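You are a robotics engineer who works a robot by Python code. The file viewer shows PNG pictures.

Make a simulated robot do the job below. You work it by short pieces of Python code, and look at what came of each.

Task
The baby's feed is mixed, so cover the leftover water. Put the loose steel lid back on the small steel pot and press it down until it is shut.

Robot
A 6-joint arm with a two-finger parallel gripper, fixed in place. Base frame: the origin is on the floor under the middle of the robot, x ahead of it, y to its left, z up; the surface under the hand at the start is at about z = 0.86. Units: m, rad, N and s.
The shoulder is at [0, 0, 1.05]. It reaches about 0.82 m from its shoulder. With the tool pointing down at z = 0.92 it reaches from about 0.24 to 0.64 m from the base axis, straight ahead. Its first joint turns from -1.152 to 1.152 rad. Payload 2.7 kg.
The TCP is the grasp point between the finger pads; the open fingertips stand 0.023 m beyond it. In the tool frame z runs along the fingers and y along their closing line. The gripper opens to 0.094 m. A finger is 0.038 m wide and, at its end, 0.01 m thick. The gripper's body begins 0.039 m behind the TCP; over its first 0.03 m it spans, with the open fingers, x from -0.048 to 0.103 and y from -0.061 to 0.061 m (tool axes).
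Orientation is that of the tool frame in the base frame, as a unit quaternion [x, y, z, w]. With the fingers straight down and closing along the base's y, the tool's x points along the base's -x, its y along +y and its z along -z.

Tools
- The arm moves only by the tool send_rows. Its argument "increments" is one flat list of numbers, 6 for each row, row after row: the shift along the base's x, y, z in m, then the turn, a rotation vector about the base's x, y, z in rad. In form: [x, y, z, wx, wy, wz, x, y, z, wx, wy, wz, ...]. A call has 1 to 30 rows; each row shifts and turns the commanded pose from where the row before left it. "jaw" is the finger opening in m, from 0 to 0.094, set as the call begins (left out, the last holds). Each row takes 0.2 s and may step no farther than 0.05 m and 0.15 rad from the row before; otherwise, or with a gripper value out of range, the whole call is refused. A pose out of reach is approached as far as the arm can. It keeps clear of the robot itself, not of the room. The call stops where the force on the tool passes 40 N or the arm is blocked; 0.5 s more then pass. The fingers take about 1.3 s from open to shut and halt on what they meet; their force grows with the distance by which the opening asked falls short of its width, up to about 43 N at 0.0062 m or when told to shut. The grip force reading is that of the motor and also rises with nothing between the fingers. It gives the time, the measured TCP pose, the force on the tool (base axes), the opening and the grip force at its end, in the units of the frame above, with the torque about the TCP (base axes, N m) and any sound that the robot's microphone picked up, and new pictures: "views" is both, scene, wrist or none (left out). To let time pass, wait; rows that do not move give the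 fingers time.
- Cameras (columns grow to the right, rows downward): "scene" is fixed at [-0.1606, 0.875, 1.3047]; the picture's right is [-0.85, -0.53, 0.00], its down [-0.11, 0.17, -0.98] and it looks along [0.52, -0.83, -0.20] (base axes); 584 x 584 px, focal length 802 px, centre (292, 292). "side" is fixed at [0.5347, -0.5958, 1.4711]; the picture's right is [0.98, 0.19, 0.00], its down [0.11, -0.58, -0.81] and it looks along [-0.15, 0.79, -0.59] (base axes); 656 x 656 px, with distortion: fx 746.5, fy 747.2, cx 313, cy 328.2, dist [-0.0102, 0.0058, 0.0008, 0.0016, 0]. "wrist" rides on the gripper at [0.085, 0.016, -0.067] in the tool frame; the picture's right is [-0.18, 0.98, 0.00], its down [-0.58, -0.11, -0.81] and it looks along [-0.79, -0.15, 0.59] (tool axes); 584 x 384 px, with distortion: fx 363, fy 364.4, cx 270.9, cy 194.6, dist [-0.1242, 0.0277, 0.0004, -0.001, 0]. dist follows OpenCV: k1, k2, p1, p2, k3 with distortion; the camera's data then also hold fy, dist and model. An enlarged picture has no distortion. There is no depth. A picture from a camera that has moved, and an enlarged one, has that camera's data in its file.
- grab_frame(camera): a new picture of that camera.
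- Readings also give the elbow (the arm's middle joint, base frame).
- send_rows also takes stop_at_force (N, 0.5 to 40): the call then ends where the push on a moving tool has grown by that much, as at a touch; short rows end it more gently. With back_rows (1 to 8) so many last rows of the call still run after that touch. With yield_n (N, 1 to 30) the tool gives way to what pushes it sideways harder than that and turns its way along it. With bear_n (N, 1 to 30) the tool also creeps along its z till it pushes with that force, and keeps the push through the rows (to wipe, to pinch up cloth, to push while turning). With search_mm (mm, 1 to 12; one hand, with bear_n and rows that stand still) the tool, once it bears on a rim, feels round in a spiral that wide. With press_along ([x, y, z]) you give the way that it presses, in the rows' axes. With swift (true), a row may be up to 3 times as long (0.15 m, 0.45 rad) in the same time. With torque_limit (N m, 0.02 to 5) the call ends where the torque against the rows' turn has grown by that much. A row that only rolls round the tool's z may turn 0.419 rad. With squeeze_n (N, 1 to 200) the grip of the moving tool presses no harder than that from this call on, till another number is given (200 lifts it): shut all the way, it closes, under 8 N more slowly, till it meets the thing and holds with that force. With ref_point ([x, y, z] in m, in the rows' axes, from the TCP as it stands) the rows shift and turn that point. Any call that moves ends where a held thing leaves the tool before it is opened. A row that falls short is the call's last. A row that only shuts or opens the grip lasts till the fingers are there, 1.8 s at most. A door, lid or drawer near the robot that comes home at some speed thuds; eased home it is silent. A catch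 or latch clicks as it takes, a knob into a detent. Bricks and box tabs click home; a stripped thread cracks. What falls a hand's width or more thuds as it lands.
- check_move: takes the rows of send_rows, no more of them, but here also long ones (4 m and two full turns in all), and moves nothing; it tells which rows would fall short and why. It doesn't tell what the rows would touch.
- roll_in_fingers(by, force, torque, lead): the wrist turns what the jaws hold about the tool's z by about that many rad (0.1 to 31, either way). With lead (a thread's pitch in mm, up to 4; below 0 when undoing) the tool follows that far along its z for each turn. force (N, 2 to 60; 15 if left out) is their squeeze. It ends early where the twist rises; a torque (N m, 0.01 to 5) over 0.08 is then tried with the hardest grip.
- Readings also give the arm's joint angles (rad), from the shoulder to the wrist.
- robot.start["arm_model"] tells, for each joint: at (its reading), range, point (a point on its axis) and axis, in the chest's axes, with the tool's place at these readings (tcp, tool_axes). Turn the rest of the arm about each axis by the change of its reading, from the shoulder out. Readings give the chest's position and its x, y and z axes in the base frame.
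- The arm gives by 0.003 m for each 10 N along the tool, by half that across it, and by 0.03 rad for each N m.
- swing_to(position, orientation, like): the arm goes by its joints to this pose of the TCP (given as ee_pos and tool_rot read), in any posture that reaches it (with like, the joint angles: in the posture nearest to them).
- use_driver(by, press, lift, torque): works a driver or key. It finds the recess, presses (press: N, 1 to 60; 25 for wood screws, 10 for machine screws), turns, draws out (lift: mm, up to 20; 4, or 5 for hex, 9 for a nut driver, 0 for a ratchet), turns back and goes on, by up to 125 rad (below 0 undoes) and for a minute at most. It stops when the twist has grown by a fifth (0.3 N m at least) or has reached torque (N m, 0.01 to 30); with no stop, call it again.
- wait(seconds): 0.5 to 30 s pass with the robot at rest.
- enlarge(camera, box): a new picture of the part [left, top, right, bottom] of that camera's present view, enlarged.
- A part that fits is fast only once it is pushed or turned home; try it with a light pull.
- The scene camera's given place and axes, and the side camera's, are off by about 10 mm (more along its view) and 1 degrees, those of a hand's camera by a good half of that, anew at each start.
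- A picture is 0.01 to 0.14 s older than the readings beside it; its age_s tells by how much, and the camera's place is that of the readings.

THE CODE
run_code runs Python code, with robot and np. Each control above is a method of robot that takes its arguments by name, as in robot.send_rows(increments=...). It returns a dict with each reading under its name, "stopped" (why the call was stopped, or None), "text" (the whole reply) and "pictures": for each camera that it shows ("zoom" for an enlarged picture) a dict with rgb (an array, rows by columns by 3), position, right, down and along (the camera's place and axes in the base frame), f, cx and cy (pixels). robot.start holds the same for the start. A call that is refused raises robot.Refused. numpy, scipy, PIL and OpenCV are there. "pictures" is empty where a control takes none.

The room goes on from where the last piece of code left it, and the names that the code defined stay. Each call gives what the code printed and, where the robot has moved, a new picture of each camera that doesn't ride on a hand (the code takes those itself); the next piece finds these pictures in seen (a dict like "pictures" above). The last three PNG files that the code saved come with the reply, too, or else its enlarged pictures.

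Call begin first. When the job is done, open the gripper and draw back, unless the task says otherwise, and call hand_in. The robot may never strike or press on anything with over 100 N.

Request:
begin()

```text
The code runs in /workdir/runs/start0.
time: 0.0
ee_pos: [0.3706, 0.2171, 1.1256]
tool_rot: [0.0, 1.0, 0.0, 0.001]
wrist_force: [-0.6, 0.9, 0.0]
moment: [0.03, 0.02, -0.02]
finger_gap: 0.0936
gripper_force: 0.1
joint angles: [-0.644, 0.265, 0.0, 1.562, 0.0, 1.312, 0.644]
elbow: [0.0903, 0.0661, 1.3506]
chest position: [-0.0003, -0.0001, 1.0502]
chest axes: [[1.0, -0.0002, 0.0], [0.0002, 1.0, 0.0], [0.0, 0.0, 1.0]]
at 0 s; pictures: scene, side
```

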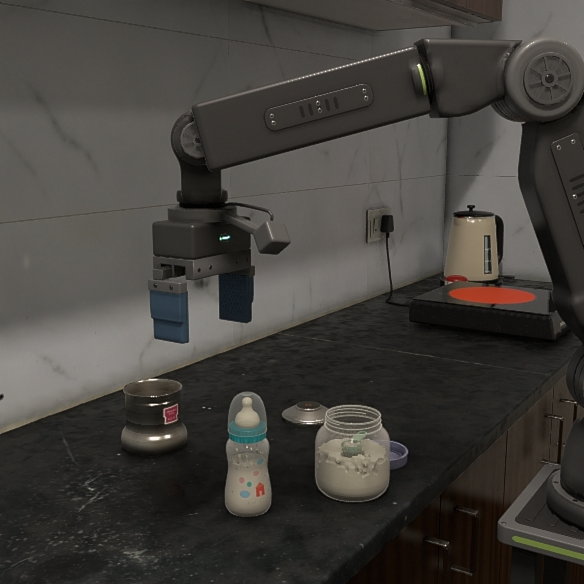

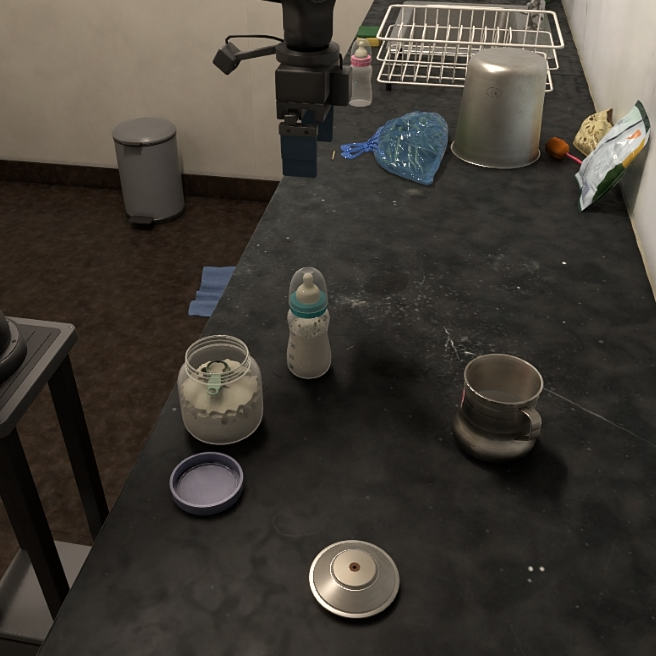

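```python
from PIL import Image
print(robot.start.keys())
print(robot.start['arm_model'])
for k,v in robot.start['pictures'].items():
    print(k,{a:b for a,b in v.items() if a!='rgb'})
def save(p,n): Image.fromarray(np.asarray(p['rgb']).astype(np.uint8)).save(n)
a=robot.enlarge(camera='side',box=[295,520,415,640]); z1=a['pictures']['zoom']; save(z1,'a.png')
a=robot.enlarge(camera='side',box=[435,340,565,470]); z2=a['pictures']['zoom']; save(z2,'b.png')
a=robot.enlarge(camera='scene',box=[260,370,360,470]); z3=a['pictures']['zoom']; save(z3,'c.png')
for z in (z1,z2,z3): print({a:b for a,b in z.items() if a!='rgb'}, z['rgb'].shape)
```

```text
dict_keys(['stopped', 'text', 'time', 'ee_pos', 'tool_rot', 'wrist_force', 'moment', 'finger_gap', 'gripper_force', 'joint angles', 'elbow', 'chest position', 'chest axes', 'pictures', 'arm_model'])
{'at': [-0.64472, 0.26477, 0.0, 1.56277, -0.00035, 1.31336, 0.6449], 'range': [[-1.11701, 1.11701], [-1.46608, 2.05949], [0.0, 0.0], [0.03491, 2.56563], [-2.86234, 2.86234], [-2.00713, 2.00713], [-3.00197, 3.00197]], 'point': [[0.0, 0.0, -0.117], [0.0, 0.0, 0.0], [0.0201, 0.0151, 0.0927], [0.0887, 0.0667, 0.3015], [0.1736, 0.1305, 0.3028], [0.371, 0.2182, 0.2475], [0.3711, 0.2182, 0.1825]], 'axis': [[0.0, 0.0, -1.0], [-0.601, 0.7993, 0.0], [0.0, 0.0, 0.0], [-0.601, 0.7993, 0.0], [0.7731, 0.5813, -0.2539], [-0.6011, 0.7992, -0.0004], [0.0009, 0.0002, -1.0]], 'slides': [False, False, False, False, False, False, False], 'tcp': [0.3712, 0.2182, 0.0755], 'tool_axes': [[-1.0, 0.0, -0.0009], [0.0, 1.0, 0.0002], [0.0009, 0.0002, -1.0]]}
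scene {'position': array([-0.1606,  0.875 ,  1.3047]), 'right': array([-0.848 , -0.5301,  0.    ]), 'down': array([-0.107 ,  0.1711, -0.9794]), 'along': array([ 0.5191, -0.8305, -0.2018]), 'f': 802.3, 'cx': 292.0, 'cy': 292.0, 'age_s': 0.056}
wrist {'position': array([0.2863, 0.2345, 1.1924]), 'right': array([1.843e-01, 9.829e-01, 3.000e-04]), 'down': array([ 0.58  , -0.109 ,  0.8073]), 'along': array([ 0.7935, -0.1487, -0.5902]), 'f': 363.0, 'cx': 270.9, 'cy': 194.6, 'fy': 364.4, 'dist': array([-0.1242,  0.0277,  0.0004, -0.001 ,  0.    ]), 'model': 'radial', 'age_s': 0.031}
side {'position': array([ 0.5347, -0.5958,  1.4711]), 'right': array([0.9818, 0.1899, 0.    ]), 'down': array([ 0.1123, -0.5808, -0.8062]), 'along': array([-0.1531,  0.7916, -0.5916]), 'f': 746.5, 'cx': 313.0, 'cy': 328.2, 'fy': 747.2, 'dist': array([-0.0102,  0.0058,  0.0008,  0.0016,  0.    ]), 'model': 'radial', 'age_s': 0.084}
{'position': array([ 0.5347, -0.5958,  1.4711]), 'right': array([0.9818, 0.1899, 0.    ]), 'down': array([ 0.1123, -0.5808, -0.8062]), 'along': array([-0.1531,  0.7916, -0.5916]), 'f': 4075.6, 'cx': 99.4, 'cy': -1046.0, 'age_s': 0.084} (656, 656, 3)
{'position': array([ 0.5347, -0.5958,  1.4711]), 'right': array([0.9818, 0.1899, 0.    ]), 'down': array([ 0.1123, -0.5808, -0.8062]), 'along': array([-0.1531,  0.7916, -0.5916]), 'f': 3770.3, 'cx': -615.9, 'cy': -59.3, 'age_s': 0.084} (656, 656, 3)
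{'position': array([-0.1606,  0.875 ,  1.3047]), 'right': array([-0.848 , -0.5301,  0.    ]), 'down': array([-0.107 ,  0.1711, -0.9794]), 'along': array([ 0.5191, -0.8305, -0.2018]), 'f': 4685.2, 'cx': 186.9, 'cy': -455.5, 'age_s': 0.056} (584, 584, 3)
at 0 s; pictures: a.png, b.png, c.png
```

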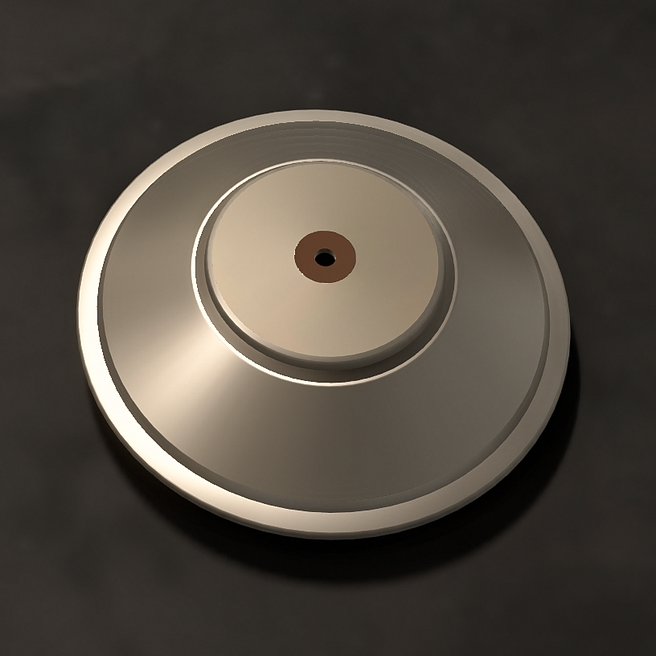

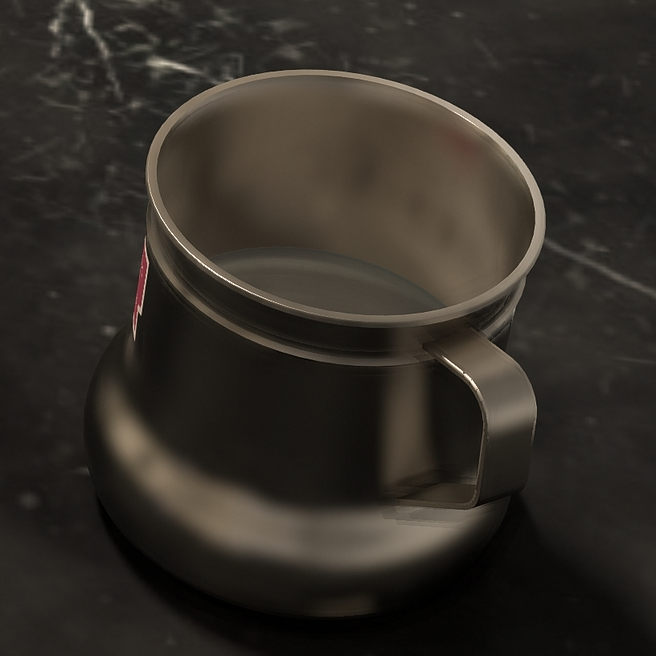

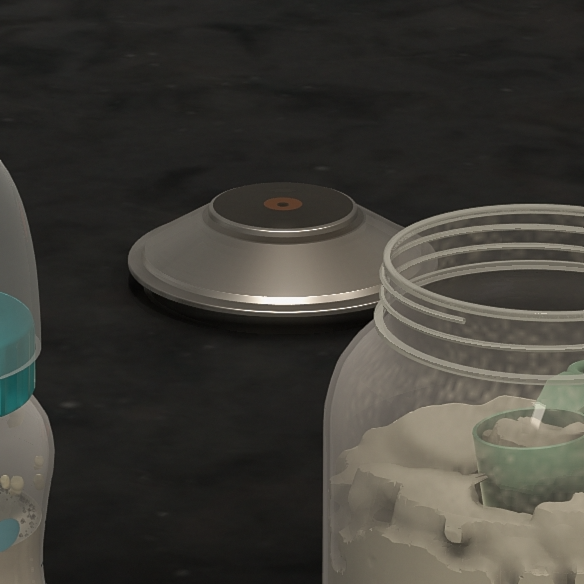

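```python
import cv2
from scipy.spatial.transform import Rotation as Rot
def ray(p,u,v):
    fy=p.get('fy',p['f'])
    if 'dist' in p:
        K=np.array([[p['f'],0,p['cx']],[0,fy,p['cy']],[0,0,1.]])
        x,y=cv2.undistortPointsIter(np.array([[[u,v]]],float),K,np.array(p['dist'],float),None,None,(3,100,1e-9))[0,0]
    else: x,y=(u-p['cx'])/p['f'],(v-p['cy'])/fy
    d=x*np.array(p['right'])+y*np.array(p['down'])+np.array(p['along'])
    return np.array(p['position']),d/np.linalg.norm(d)
def proj(p,X):
    X=np.atleast_2d(X)-p['position']
    x=X@p['right']/(X@p['along']); y=X@p['down']/(X@p['along'])
    if 'dist' in p:
        k1,k2,p1,p2,k3=p['dist']; r2=x*x+y*y; s=1+k1*r2+k2*r2*r2+k3*r2**3
        x,y=x*s+2*p1*x*y+p2*(r2+2*x*x), y*s+p1*(r2+2*y*y)+2*p2*x*y
    return np.c_[p['f']*x+p['cx'],p.get('fy',p['f'])*y+p['cy']]
def tri(rs):
    A=np.zeros((3,3));b=np.zeros(3)
    for o,d in rs:
        M=np.eye(3)-np.outer(d,d);A+=M;b+=M@o
    X=np.linalg.solve(A,b)
    return X,[float(np.linalg.norm(np.cross(X-o,d))) for o,d in rs]
def atz(p,u,v,z):
    o,d=ray(p,u,v); return o+d*(z-o[2])/d[2]
X,e=tri([ray(z1,325,257),ray(z3,283,204)]);print('lid top',X,e)
print(atz(z1,78,320,X[2]-0.015),atz(z1,571,330,X[2]-0.015))
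a=robot.enlarge(camera='scene',box=[105,365,205,465]); z4=a['pictures']['zoom']; save(z4,'a.png')
X,e=tri([ray(z2,346,198),ray(robot.start['pictures']['scene'],153,387)]);print('pot top',X,e)
print(atz(z2,147,175,X[2]),atz(z2,546,222,X[2]))
save(robot.start['pictures']['wrist'],'b.png')
```

```text
lid top [ 0.47778232 -0.16943147  0.87160147] [0.014653395319533594, 0.014653395319533448]
[ 0.44869682 -0.17087641  0.85660147] [ 0.53357717 -0.15652173  0.85660147]
pot top [0.60977322 0.04352212 0.94254913] [0.01339692604413075, 0.013396926044130697]
[0.57797633 0.05814027 0.94254913] [0.66270512 0.05848271 0.94254913]
at 0 s; pictures: a.png, b.png
```

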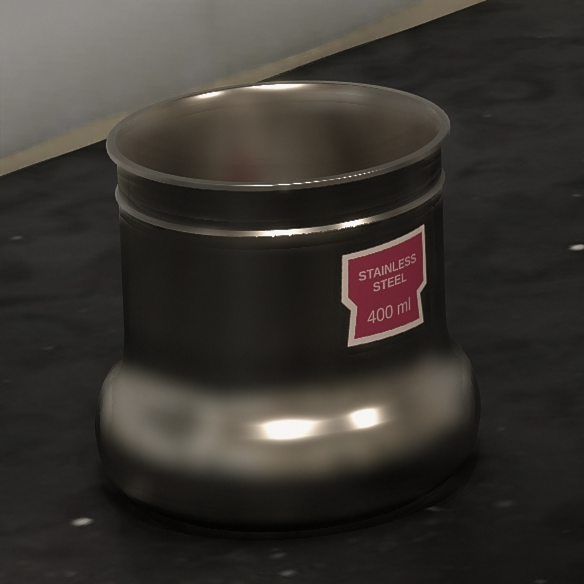

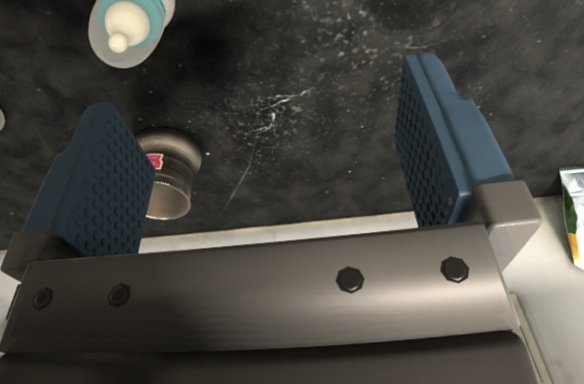

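```python
R0=Rot.from_quat([0,1,0,0])
last=robot.start
cmd_p=np.array(last['ee_pos'],float); cmd_R=Rot.from_quat(last['tool_rot'])
def rows_to(p,R=None,step=0.035,rstep=0.12):
    R=cmd_R if R is None else R
    dp=np.array(p,float)-cmd_p; dr=(R*cmd_R.inv()).as_rotvec()
    n=int(max(1,np.ceil(np.linalg.norm(dp)/step),np.ceil(np.linalg.norm(dr)/rstep)))
    return [list(dp/n)+list(dr/n)]*n
def brief(r):
    print({k:r.get(k) for k in ['time','ee_pos','tool_rot','wrist_force','moment','finger_gap','gripper_force','stopped']})
def go(p,R=None,step=0.035,rstep=0.12,still=1,quiet=False,**kw):
    global cmd_p,cmd_R,last
    R=cmd_R if R is None else R
    rows=rows_to(p,R,step,rstep)+[[0]*6]*still
    assert len(rows)<=30
    r=robot.send_rows(increments=[float(x) for row in rows for x in row],**kw)
    last=r
    if r['stopped']:
        cmd_p=np.array(r['ee_pos'],float); cmd_R=Rot.from_quat(r['tool_rot']); print(r['text'])
    else:
        cmd_p=np.array(p,float); cmd_R=R
    if not quiet: brief(r)
    return r
def yaw(a,tilt=0,roll=0): return Rot.from_euler('z',a,degrees=True)*Rot.from_euler('y',tilt,degrees=True)*Rot.from_euler('x',roll,degrees=True)*R0
obs=[]
def snap(name=None):
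    d={'p':np.array(last['ee_pos']),'R':Rot.from_quat(last['tool_rot'])}
    for c in ('wrist','scene','side'):
        r=robot.grab_frame(camera=c); d[c]=r['pictures'][c]
    obs.append(d)
    if name: save(d['wrist'],name)
    return d
obs.append({'p':np.array(last['ee_pos']),'R':Rot.from_quat(last['tool_rot']),**robot.start['pictures']})
go([0.42,-0.16,1.12],R0); snap('a.png')
go([0.45,-0.17,1.0],R0); snap('b.png')
print(last['text'])
```

```text
{'time': 3.0, 'ee_pos': [0.4199, -0.1587, 1.12], 'tool_rot': [0.0, 1.0, 0.0, 0.001], 'wrist_force': [0.3, 0.1, 0.0], 'moment': [0.01, 0.0, -0.01], 'finger_gap': 0.0936, 'gripper_force': 0.0, 'stopped': None}
{'time': 4.1, 'ee_pos': [0.4516, -0.1717, 1.0008], 'tool_rot': [0.0, 1.0, 0.0, 0.001], 'wrist_force': [-0.3, 0.3, -0.6], 'moment': [0.0, -0.01, 0.0], 'finger_gap': 0.0936, 'gripper_force': 0.1, 'stopped': None}
time: 4.1
ee_pos: [0.4516, -0.1717, 1.0008]
tool_rot: [0.0, 1.0, 0.0, 0.001]
wrist_force: [-0.3, 0.3, -0.6]
moment: [0.0, -0.01, 0.0]
finger_gap: 0.0936
gripper_force: 0.1
joint angles: [0.262, 0.545, 0.0, 1.555, 0.0, 1.042, -0.262]
elbow: [0.1815, -0.0484, 1.3094]
joints allow a turn about the tool's z of: [3.142, -2.618]
chest position: [-0.0003, -0.0001, 1.0502]
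chest axes: [[1.0, 0.0, 0.0], [0.0, 1.0, 0.0], [0.0, 0.0, 1.0]]
at 4 s; pictures: scene, side, a.png, b.png
```

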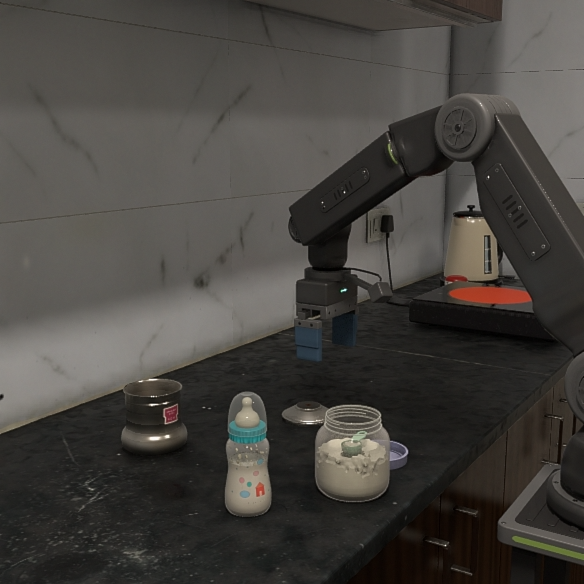

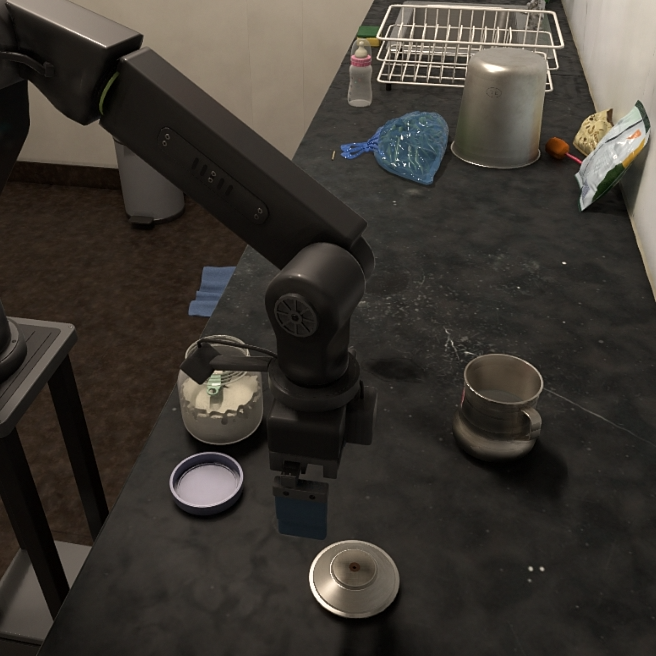

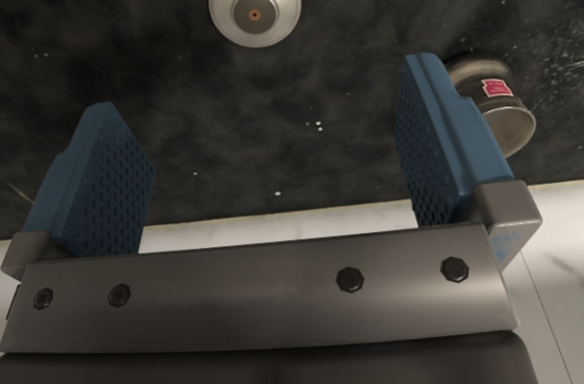

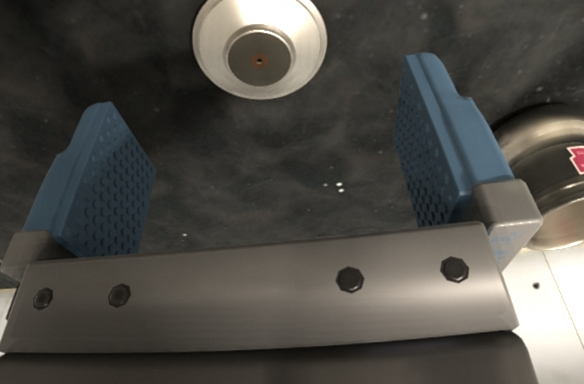

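```python
def aim(target,yw,dist_back,z):
    d=np.array([np.cos(np.radians(yw)),np.sin(np.radians(yw))])
    return [target[0]-d[0]*dist_back,target[1]-d[1]*dist_back,z]
L=[0.485,-0.17]
go(aim(L,0,0.03,0.95),yaw(0),still=3); snap()
go(aim(L,45,0.04,0.97),yaw(45),still=3); snap()
go(aim(L,85,0.03,0.97),yaw(85),still=3); snap()
go(aim(L,0,0.08,1.03),yaw(0,10),still=3); snap()
go(aim(L,-40,0.04,1.0),yaw(-40),still=3); snap()
def mosaic(ims,n,cols=2):
    while len(ims)%cols: ims.append(np.zeros_like(ims[0]))
    Image.fromarray(np.vstack([np.hstack(ims[i:i+cols]) for i in range(0,len(ims),cols)]).astype(np.uint8)).save(n)
mosaic([o['wrist']['rgb'] for o in obs[3:]],'a.png')
```

```text
{'time': 5.2, 'ee_pos': [0.4535, -0.1704, 0.9498], 'tool_rot': [0.0, 1.0, 0.0, 0.001], 'wrist_force': [-0.3, -1.1, 0.2], 'moment': [-0.04, 0.0, -0.03], 'finger_gap': 0.0936, 'gripper_force': 0.1, 'stopped': None}
{'time': 7.3, 'ee_pos': [0.4585, -0.1981, 0.9699], 'tool_rot': [-0.382, 0.924, 0.002, 0.002], 'wrist_force': [0.8, 0.0, 0.4], 'moment': [-0.01, -0.02, 0.0], 'finger_gap': 0.0936, 'gripper_force': 0.0, 'stopped': None}
{'time': 9.2, 'ee_pos': [0.4836, -0.1987, 0.9707], 'tool_rot': [-0.676, 0.737, 0.0, -0.001], 'wrist_force': [-0.2, -1.3, -0.8], 'moment': [0.0, 0.02, -0.02], 'finger_gap': 0.0936, 'gripper_force': 0.1, 'stopped': None}
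{'time': 12.5, 'ee_pos': [0.405, -0.1689, 1.0318], 'tool_rot': [0.001, 0.996, 0.0, -0.087], 'wrist_force': [-0.4, 0.0, 0.5], 'moment': [0.01, 0.02, 0.0], 'finger_gap': 0.0936, 'gripper_force': 0.0, 'stopped': None}
{'time': 14.4, 'ee_pos': [0.4544, -0.1428, 1.0004], 'tool_rot': [0.341, 0.94, -0.001, 0.0], 'wrist_force': [0.2, 1.3, 0.0], 'moment': [0.01, -0.01, 0.0], 'finger_gap': 0.0936, 'gripper_force': 0.0, 'stopped': None}
at 14 s; pictures: scene, side, a.png
```

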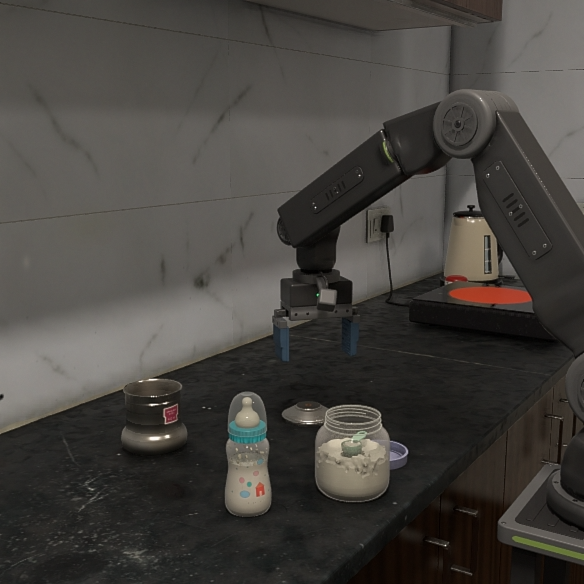

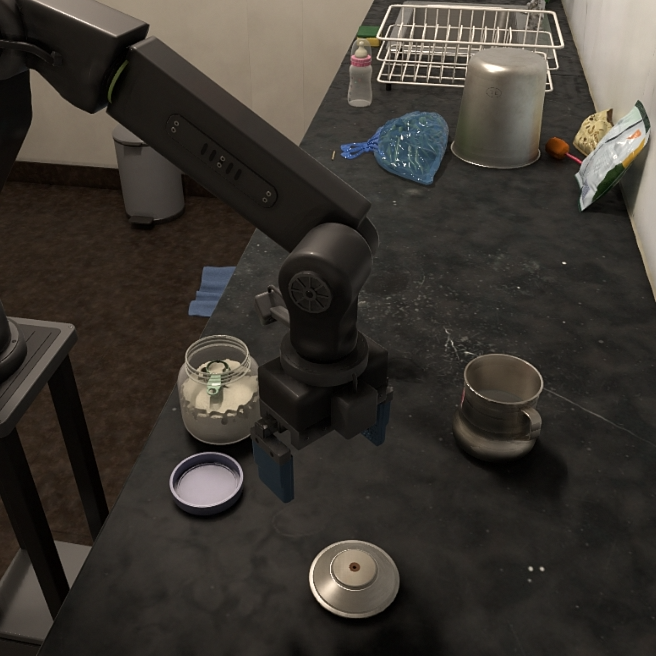

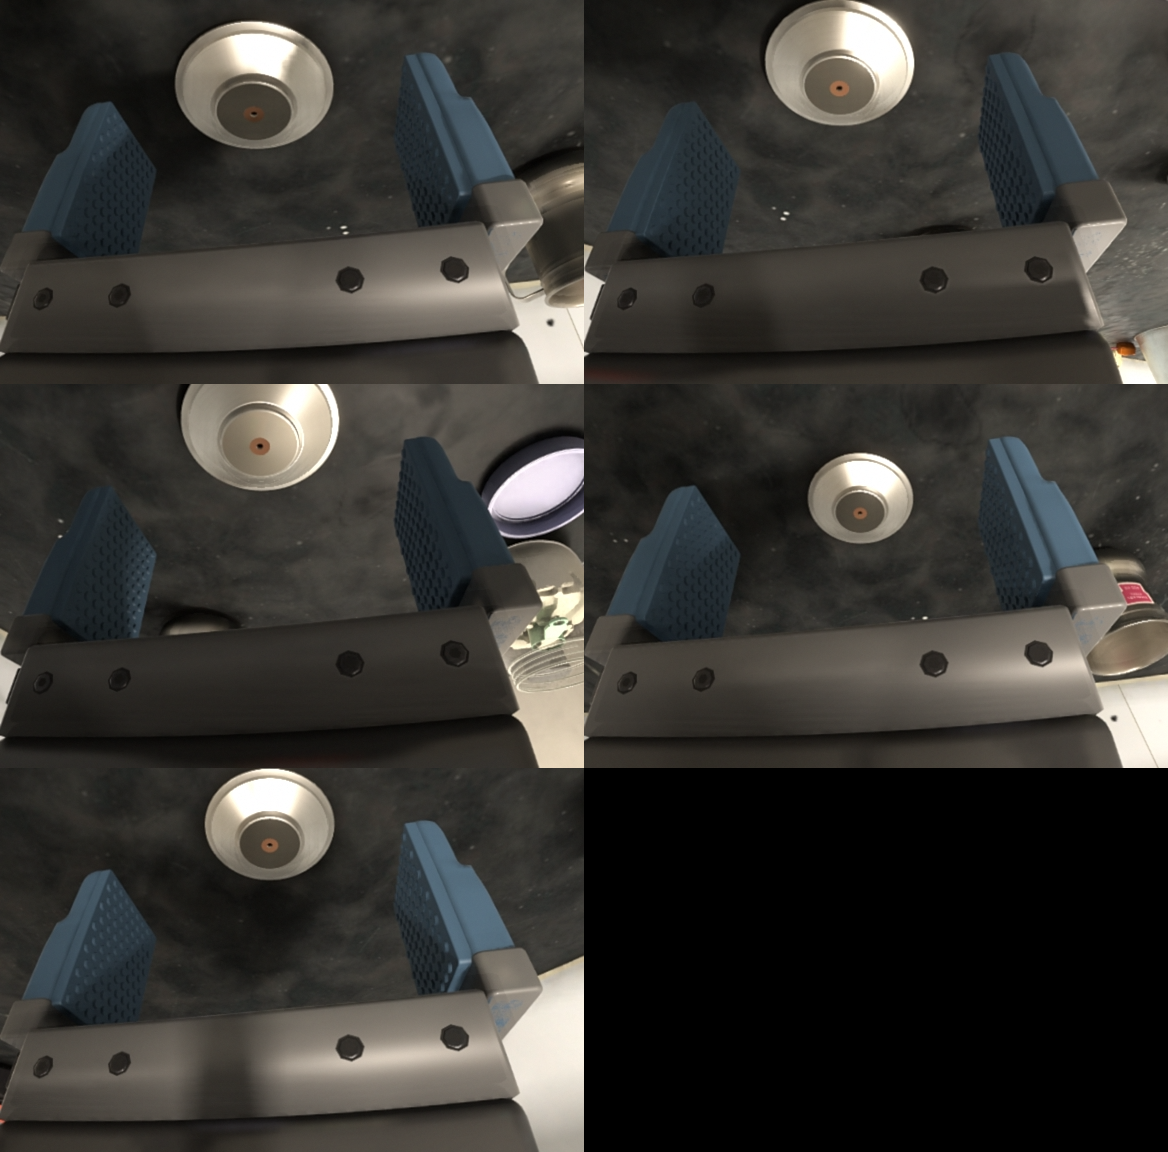

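```python
P=[0.615,0.05]
go([0.48,-0.12,1.08],yaw(0),still=0)
n0=len(obs)
go(aim(P,0,0.05,1.07),yaw(0),still=3); snap()
go(aim(P,0,0.025,1.02),yaw(0),still=3); snap()
go(aim(P,50,0.03,1.03),yaw(50),still=3); snap()
go(aim(P,90,0.03,1.03),yaw(90),still=3); snap()
go(aim(P,60,0.09,1.1),yaw(60,5),still=3); snap()
go(aim(P,-25,0.04,1.07),yaw(-25,0),still=3); snap()
mosaic([o['wrist']['rgb'] for o in obs[n0:]],'a.png')
```

```text
{'time': 16.0, 'ee_pos': [0.478, -0.1191, 1.0801], 'tool_rot': [-0.003, 1.0, -0.002, 0.0], 'wrist_force': [-0.4, -0.1, 0.1], 'moment': [0.0, -0.02, 0.0], 'finger_gap': 0.0936, 'gripper_force': 0.1, 'stopped': None}
{'time': 17.9, 'ee_pos': [0.5654, 0.0511, 1.0683], 'tool_rot': [-0.001, 1.0, -0.003, 0.0], 'wrist_force': [-0.3, 0.4, 0.5], 'moment': [0.0, 0.01, -0.01], 'finger_gap': 0.0936, 'gripper_force': 0.2, 'stopped': None}
{'time': 19.0, 'ee_pos': [0.5913, 0.0498, 1.0201], 'tool_rot': [-0.001, 1.0, -0.003, 0.0], 'wrist_force': [-0.1, 0.9, -0.3], 'moment': [0.01, -0.01, 0.03], 'finger_gap': 0.0936, 'gripper_force': 0.2, 'stopped': None}
{'time': 21.3, 'ee_pos': [0.5955, 0.0282, 1.0285], 'tool_rot': [-0.423, 0.906, -0.001, 0.001], 'wrist_force': [0.0, 0.5, 0.5], 'moment': [0.02, 0.02, 0.0], 'finger_gap': 0.0936, 'gripper_force': 0.0, 'stopped': None}
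{'time': 23.2, 'ee_pos': [0.6145, 0.0203, 1.03], 'tool_rot': [-0.706, 0.708, 0.001, 0.001], 'wrist_force': [0.9, -0.4, 0.0], 'moment': [-0.01, -0.04, -0.01], 'finger_gap': 0.0936, 'gripper_force': 0.0, 'stopped': None}
{'time': 25.3, 'ee_pos': [0.5714, -0.0283, 1.1001], 'tool_rot': [-0.5, 0.865, -0.024, -0.038], 'wrist_force': [0.3, 0.5, -0.3], 'moment': [-0.01, 0.0, -0.01], 'finger_gap': 0.0936, 'gripper_force': 0.1, 'stopped': None}
{'time': 28.6, 'ee_pos': [0.5782, 0.0675, 1.071], 'tool_rot': [0.215, 0.977, 0.001, -0.003], 'wrist_force': [-0.8, -0.5, 0.8], 'moment': [0.01, 0.01, 0.0], 'finger_gap': 0.0936, 'gripper_force': 0.0, 'stopped': None}
at 29 s; pictures: scene, side, a.png
```

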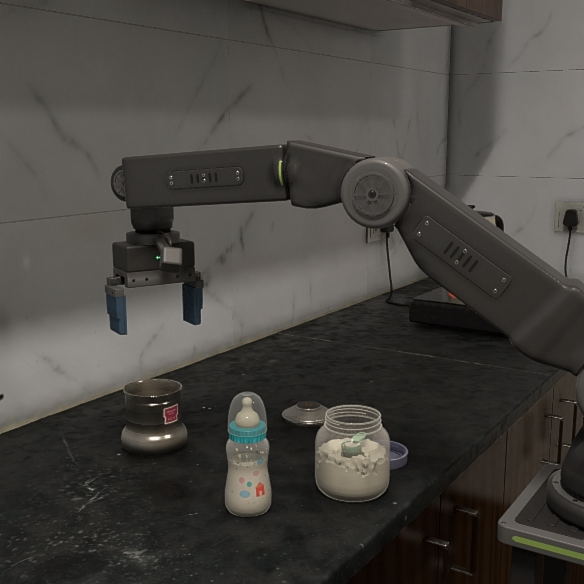

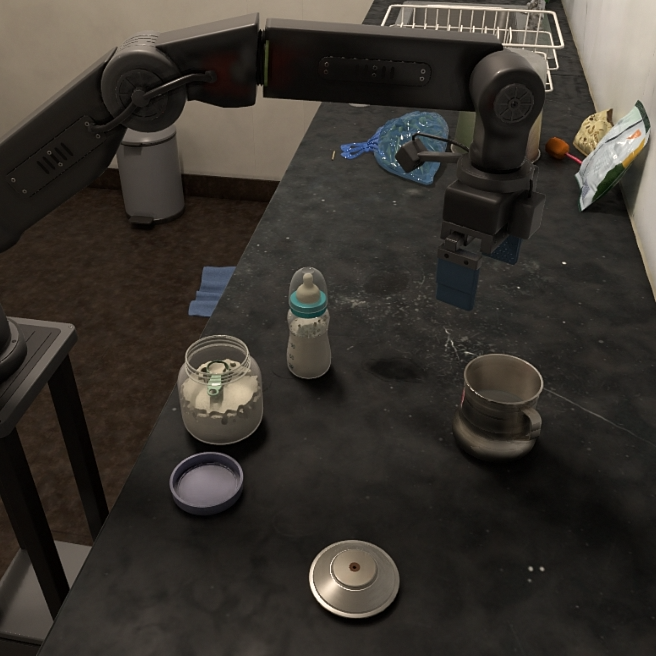

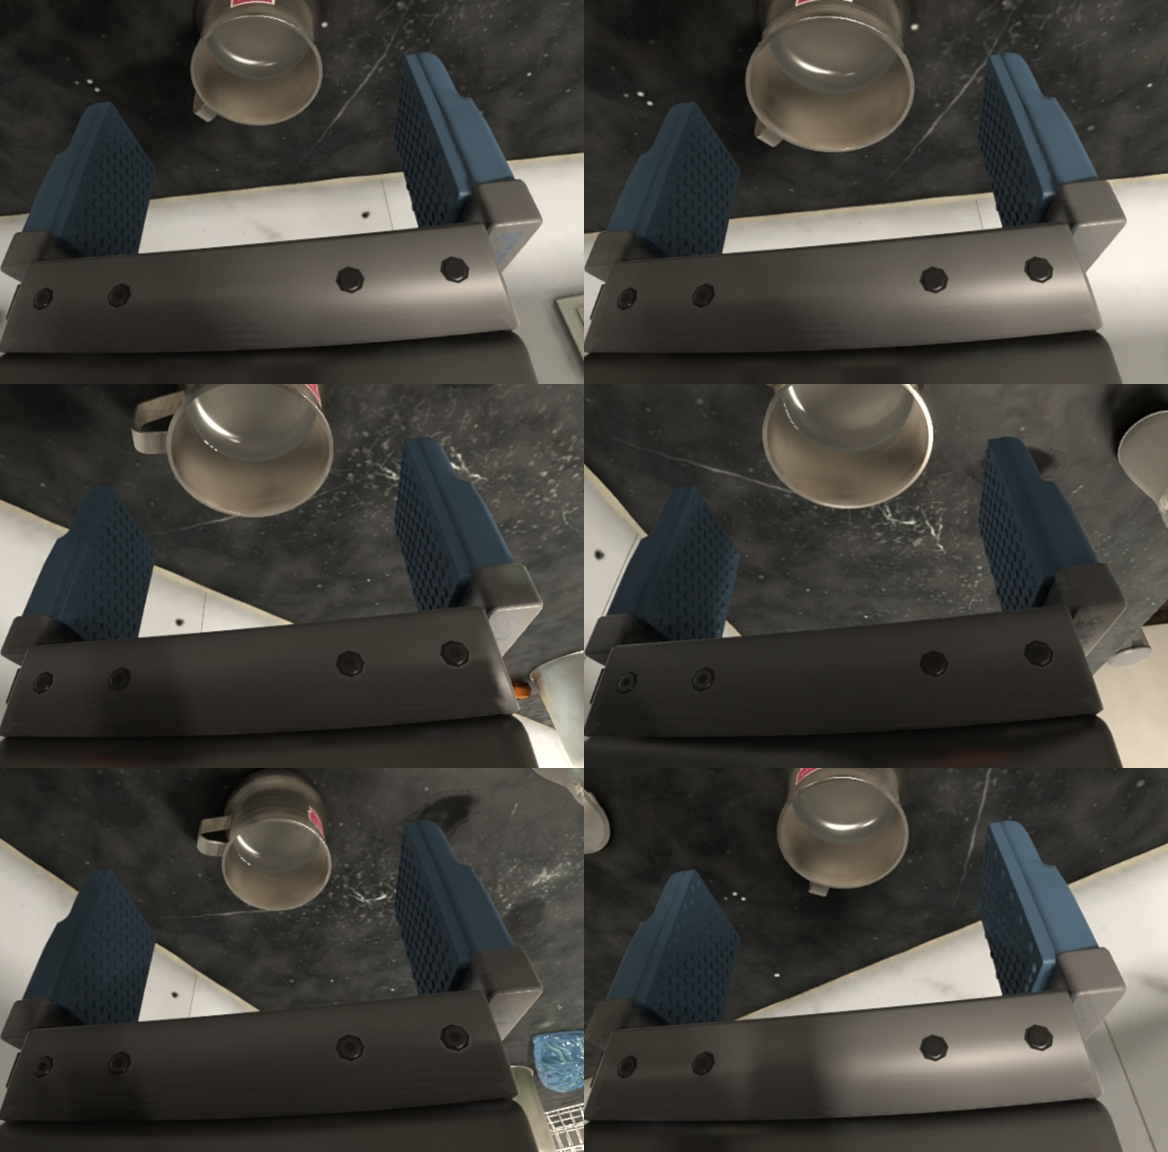

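```python
from scipy.optimize import least_squares
from scipy import ndimage as ndi
F={'H':{1:(254,15),2:(259,61),3:(254,113),4:(255,88),5:(260,62),6:(276,129),7:(269,77)},
'A':{1:(318,123),2:(339,184),3:(343,228),4:(202,213),5:(60,137),6:(341,234),8:(89,82),9:(56,95),13:(151,125)},
'B':{1:(320,129),2:(341,190),4:(199,219),8:(97,89),9:(66,103),13:(159,130)},
'C':{1:(308,124),2:(325,185),3:(329,227),4:(187,217),8:(74,83),9:(41,94),13:(142,130)},
'D':{1:(277,193),13:(192,207)},
'W':{2:(536,286),3:(550,322),6:(530,334),8:(365,214),10:(179,238),11:(15,171),12:(175,226)}}
def refine(img,u,v,kind):
    img=img.astype(float)
    r={'H':13,'W':6}.get(kind,3)
    for it in range(3):
        u0,v0=int(round(u)),int(round(v))
        y0=max(0,v0-r);x0=max(0,u0-r)
        s=img[y0:v0+r+1,x0:u0+r+1]
        if kind=='H':
            g=(s[...,0]-s[...,1])/(s[...,0]+s[...,1]+10); m=g>(np.median(g[0])+g.max())/2
            m=ndi.binary_fill_holes(m); w=m.astype(float)
        else:
            g=s.mean(2); g=-g if kind=='W' else g
            w=np.clip(g-(np.median(g)+0.3*(g.max()-np.median(g))),0,None)
        cy,cx=ndi.center_of_mass(w); u,v=x0+cx,y0+cy
    return u,v
FR={k:{i:refine(obs[i]['wrist']['rgb'],*uv,k) for i,uv in d.items()} for k,d in F.items()}
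def corr(p,x):
    M=np.c_[p['right'],p['down'],p['along']]
    M=Rot.from_matrix(M).as_matrix()
    q=dict(p); q['position']=np.array(p['position'])+M@x[:3]
    M2=M@Rot.from_rotvec(x[3:6]).as_matrix()
    q['right'],q['down'],q['along']=M2.T
    return q
names=list(FR)
X0=[tri([ray(obs[i]['wrist'],*uv) for i,uv in FR[k].items()]) for k in names]
for k,x in zip(names,X0): print(k,x[0].round(4),np.round(x[1],4))
def res(x):
    out=[]
    for j,k in enumerate(names):
        for i,uv in FR[k].items():
            out+=list(proj(corr(obs[i]['wrist'],x[:6]),x[6+3*j:9+3*j])[0]-uv)
    return np.r_[out,x[:3]/0.006*0.5,x[3:6]/0.01*0.5]
s=least_squares(res,np.r_[np.zeros(6),np.concatenate([x[0] for x in X0])],loss='soft_l1',x_scale=0.01)
print(s.x[:6].round(4)); print(dict(zip(names,s.x[6:].reshape(-1,3).round(4).tolist()))); print(s.fun.round(1))
print(np.sqrt(np.diag(np.linalg.inv(s.jac.T@s.jac))).round(4)*0.5)
wx=s.x[:6].copy(); PT=dict(zip(names,s.x[6:].reshape(-1,3)))
```

```text
H [ 0.4896 -0.1848  0.8755] [0.0037 0.0008 0.0002 0.0029 0.0057 0.0024 0.0032]
A [ 0.6526 -0.1429  0.8503] [0.0023 0.0012 0.0021 0.0041 0.0093 0.0015 0.0015 0.0007 0.0042]
B [ 0.6604 -0.1399  0.8519] [0.0024 0.0005 0.0032 0.001  0.001  0.0026]
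C [ 0.6484 -0.1547  0.8544] [0.0037 0.0016 0.0015 0.0128 0.0023 0.0016 0.0042]
D [ 0.788  -0.2184  0.847 ] [0.0005 0.0005]
W [0.8608 0.1142 0.8999] [0.002  0.0003 0.003  0.0034 0.0027 0.0053 0.0015]
[ 0.001   0.0051 -0.0036 -0.0108  0.0187 -0.0004]
{'H': [0.4906, -0.18, 0.8852], 'A': [0.6563, -0.1345, 0.8597], 'B': [0.6658, -0.132, 0.8606], 'C': [0.6547, -0.1478, 0.8601], 'D': [0.7935, -0.2076, 0.8599], 'W': [0.8481, 0.1182, 0.9169]}
[  1.    0.2   1.   -1.    0.6   0.8  -1.1  -0.4   0.2  -0.2  -0.3   0.3
  -1.    0.2   0.2   0.9  -0.1   0.1  -0.5  -0.4  -3.5  -0.6   5.5  10.
  -0.7   0.   -0.9   0.2   0.4  -0.    0.9  -0.4   0.7   0.8   0.8   0.1
  -2.5  -0.   -1.   -0.1  -0.   -0.4   0.5  -0.6   0.2   1.1   0.1   0.3
  -0.4  -0.    3.5 -11.2  -1.2   0.4  -0.    0.2   0.7  -0.2  -0.1   0.5
  -0.1  -0.4   0.7   0.3   0.2  -0.4  -0.1  -0.4  -0.7  -0.5  -0.   -0.7
  -1.1   0.6   0.3   0.4   0.1   0.4  -0.3  -0.5   0.9  -0. ]
[0.0005  0.0022  0.0015  0.002   0.00185 0.00085 0.00025 0.00025 0.0027
 0.00065 0.0004  0.00255 0.0007  0.00045 0.0025  0.0007  0.0004  0.0025
 0.00135 0.0011  0.00275 0.0014  0.00075 0.0026 ]
at 29 s; pictures: none, as the robot has not moved
```

```python
del FR['A'][5]; del FR['C'][4]; del FR['A'][4]; del FR['B'][4]
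s=least_squares(res,s.x,loss='soft_l1',x_scale=0.01)
print(s.x[:6].round(4)); print(dict(zip(names,s.x[6:].reshape(-1,3).round(4).tolist()))); print(s.fun.round(1))
wx=s.x[:6].copy(); PT=dict(zip(names,s.x[6:].reshape(-1,3)))
for i in (4,5): print(i,[ (k,proj(corr(obs[i]['wrist'],wx),PT[k]).round(1)) for k in 'ABC'])
def circ(c,r,n=120,nrm=None):
    t=np.linspace(0,2*np.pi,n,endpoint=False)
    Q=np.c_[r*np.cos(t),r*np.sin(t),0*t]
    if nrm is not None: Q=Rot.from_rotvec([nrm[0],nrm[1],0]).apply(Q)
    return np.array(c)+Q
def overlay(p,curves,box=None,k=3):
    im=p['rgb'].astype(np.uint8)
    if box is None: box=(0,0,im.shape[1],im.shape[0])
    im=cv2.resize(im[box[1]:box[3],box[0]:box[2]],None,fx=k,fy=k,interpolation=cv2.INTER_CUBIC)
    for j,c in enumerate(curves):
        for u,v in proj(p,c):
            cv2.circle(im,(int(round((u-box[0]+.5)*k-.5)),int(round((v-box[1]+.5)*k-.5))),1,[(255,0,0),(0,255,0),(0,128,255),(255,255,0)][j%4],-1)
    return im
H=PT['H']
mosaic([overlay(corr(obs[i]['wrist'],wx),[circ([H[0],H[1],0.868],0.042,60)],(150,0,380,170)) for i in (2,3,4,5)],'a.png')
mosaic([overlay(corr(obs[i]['wrist'],wx),[circ([0.619,0.044,0.958],0.042,60)],(140,0,370,170)) for i in (8,9,10,12)],'b.png')
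```

```text
[ 0.0021  0.0034 -0.0046 -0.0119  0.0136 -0.0002]
{'H': [0.4905, -0.1801, 0.8825], 'A': [0.654, -0.1347, 0.8596], 'B': [0.6648, -0.1334, 0.859], 'C': [0.6525, -0.1481, 0.8595], 'D': [0.7924, -0.2093, 0.8587], 'W': [0.8501, 0.1179, 0.9148]}
[ 1.5  0.5  0.9 -0.8  0.3  0.4 -1.1 -0.5  0.2  0.  -0.   0.2 -1.1  0.3
  0.8  0.6  0.3 -0.  -0.3 -0.3 -0.2 -0.2 -1.   0.1  0.1  0.   0.4 -0.2
  0.4  0.5 -0.1 -0.3 -0.9  0.1  0.1 -0.1  0.4 -0.2  0.7  0.6  0.2 -0.1
 -0.4 -0.4 -0.9  0.2  0.   0.   0.4 -0.2 -0.   0.3 -0.  -0.3  0.4  0.5
 -0.3 -0.4 -0.3 -0.2 -0.5  0.1  0.2 -0.7 -0.4  0.6  0.7  0.4  0.2  0.3
 -0.4 -0.6  0.7 -0. ]
4 [('A', array([[200.2, 212.4]])), ('B', array([[196.6, 217.4]])), ('C', array([[187.7, 207.1]]))]
5 [('A', array([[ 69.5, 147.9]])), ('B', array([[ 59.7, 151.2]])), ('C', array([[ 59.3, 135.3]]))]
at 29 s; pictures: a.png, b.png
```

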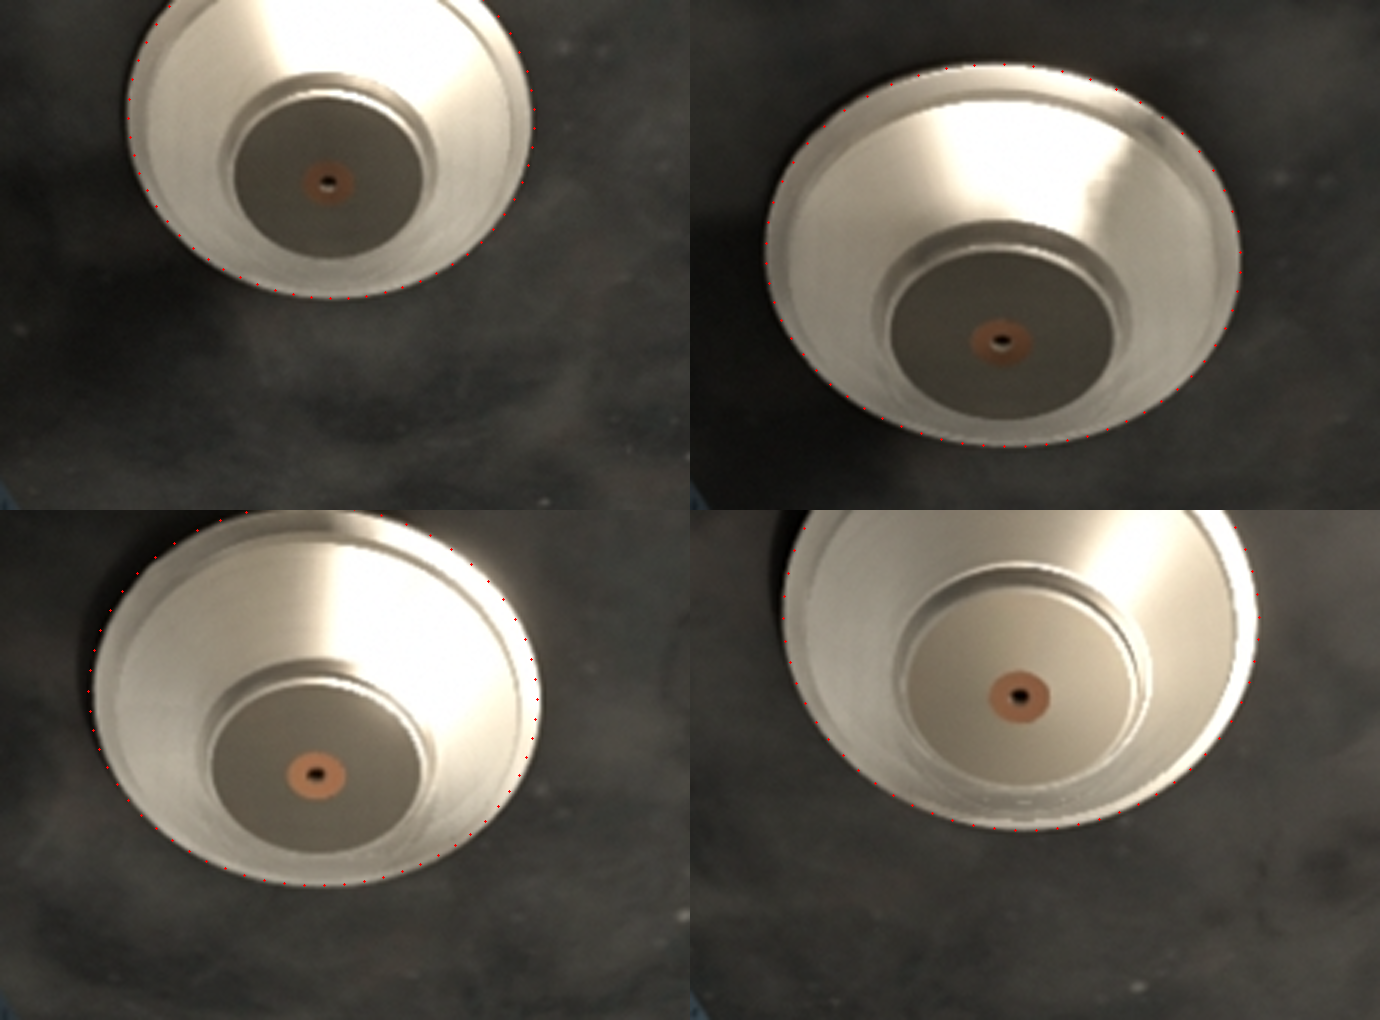

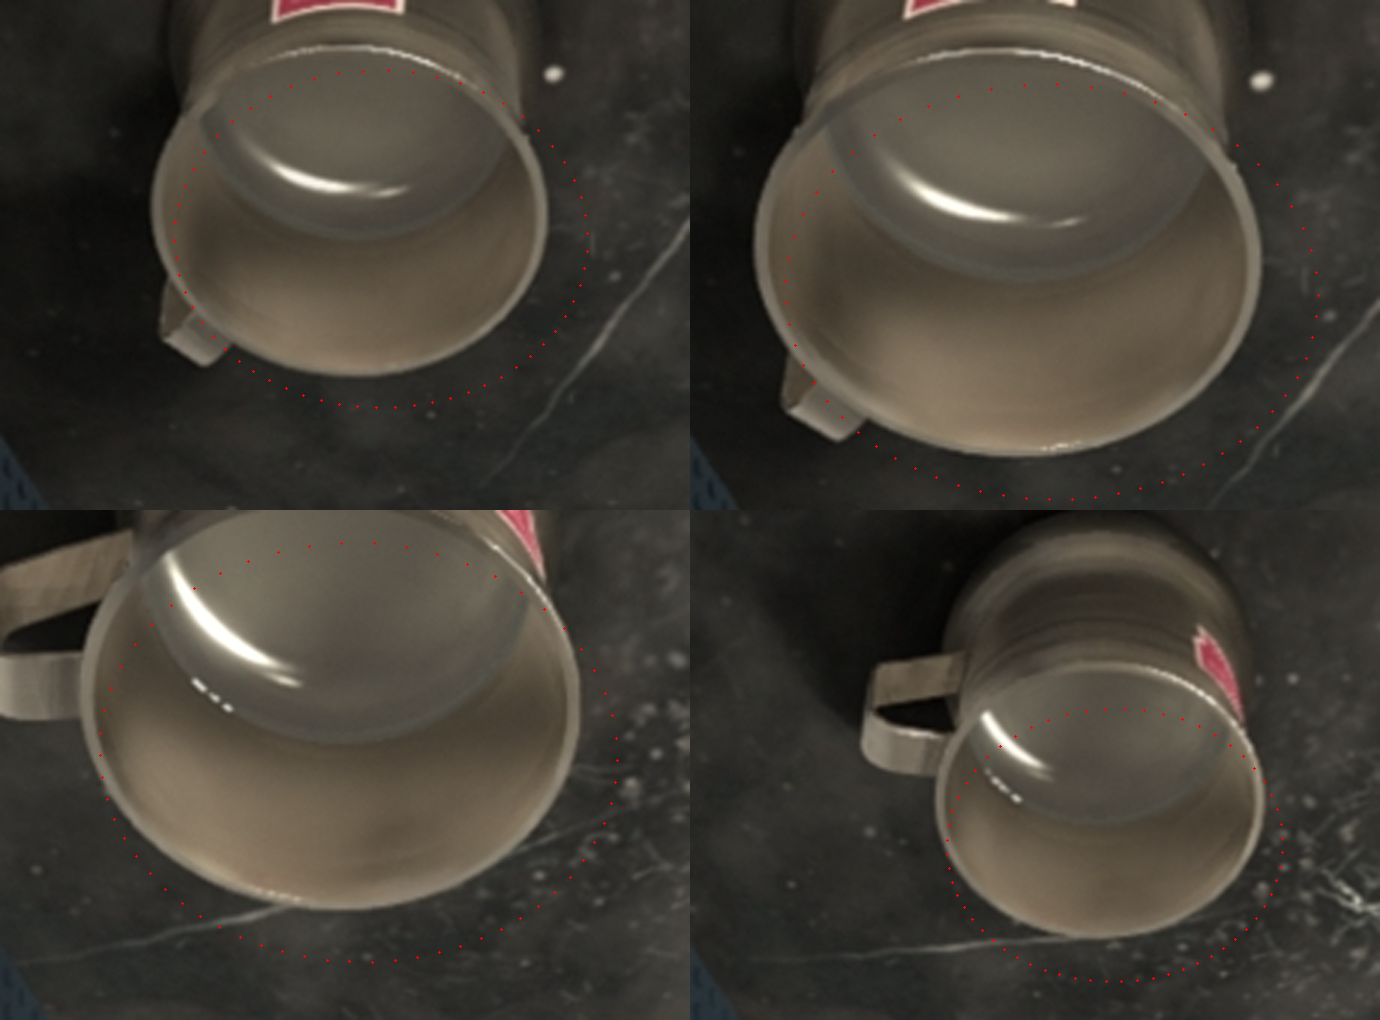

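```python
def edgepts(p,c,r,nrm=None,w=5,n=120,thr=8,sign=1):
    g=ndi.gaussian_filter(p['rgb'].astype(float).mean(2),0.6)
    U=proj(p,circ(c,r,n,nrm)); T=np.roll(U,-1,0)-np.roll(U,1,0); N=np.c_[T[:,1],-T[:,0]]; N/=np.linalg.norm(N,axis=1)[:,None]
    if ((U-U.mean(0))*N).sum()<0: N=-N
    ts=np.arange(-w,w+.01,.1); out=[]
    for u,nn in zip(U,N):
        Q=u+ts[:,None]*nn
        if Q.min()<1 or Q[:,0].max()>g.shape[1]-2 or Q[:,1].max()>g.shape[0]-2: continue
        v=ndi.map_coordinates(g,[Q[:,1],Q[:,0]],order=3,prefilter=False); d=-sign*np.gradient(v,.1)
        j=d.argmax()
        if d[j]>thr and 0<j<len(ts)-1: out.append(Q[j])
    return np.array(out).reshape(-1,2)
def cdist(p,c,r,E,nrm=None):
    U=proj(p,circ(c,r,360,nrm)); T=np.roll(U,-1,0)-np.roll(U,1,0); N=np.c_[T[:,1],-T[:,0]]; N/=np.linalg.norm(N,axis=1)[:,None]
    j=np.linalg.norm(E[:,None]-U[None],axis=2).argmin(1)
    return ((E-U[j])*N[j]).sum(1)
man={8:[(153,210),(547,212),(355,377),(350,43)],9:[(755-690,245),(1261-690,255),(1020-690,457),(1010-690,47)],10:[(81,690-510),(580,705-510),(340,910-510)],12:[(937-690,800-510),(1265-690,797-510),(1105-690,937-510),(1105-690,660-510)]}
E={i:np.array([((u+.5)/3-.5+140,(v+.5)/3-.5) for u,v in l]) for i,l in man.items()}
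def fit(E,x0,cams):
    return least_squares(lambda x:np.concatenate([cdist(cams[i],x[:3],x[3],e) for i,e in E.items()]),x0,loss='cauchy',f_scale=0.7,x_scale=0.001,diff_step=1e-5)
cams={i:corr(obs[i]['wrist'],wx) for i in range(len(obs))}
f=fit(E,[0.615,0.04,0.95,0.042],cams); print(f.x,f.fun.round(1))
for it in range(2):
    E={i:edgepts(cams[i],f.x[:3],f.x[3],w=3) for i in range(8,14)}
    f=fit(E,f.x,cams); print(f.x.round(4),np.median(abs(f.fun)),len(f.fun))
pot=f.x.copy()
for i in E:
    g=least_squares(lambda x:cdist(cams[i],[x[0],x[1],pot[2]],x[2],E[i]),pot[[0,1,3]],loss='cauchy',f_scale=.7,x_scale=.001); print(i,g.x.round(4))
EL={i:edgepts(cams[i],[H[0],H[1],.868],.042,w=3) for i in range(1,8)}
f=fit(EL,[H[0],H[1],.868,.042],cams); lid=f.x.copy(); print('lid',lid.round(4),np.median(abs(f.fun)))
mosaic([overlay(cams[i],[circ(pot[:3],pot[3],60)],(140,0,370,170)) for i in (8,9,10,12)],'b.png')
```

```text
[0.6177017  0.03698979 0.94737864 0.04150136] [ 1.3 -0.7 -1.  -0.  -0.2  0.3 -0.5 -0.2  0.5  0.8 -3.1  0.1 -0.1  0.3
 -0.6]
[0.6177 0.0368 0.9477 0.0416] 0.3815656979766852 600
[0.6177 0.0368 0.9477 0.0416] 0.399742709051531 608
8 [0.6179 0.0375 0.0416]
9 [0.6174 0.0368 0.0415]
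10 [0.6193 0.038  0.0417]
11 [0.6176 0.037  0.0414]
12 [0.6177 0.0364 0.0416]
13 [0.6179 0.0364 0.0417]
lid [ 0.4907 -0.1803  0.8677  0.0421] 0.29198953986743836
at 29 s; pictures: b.png
```

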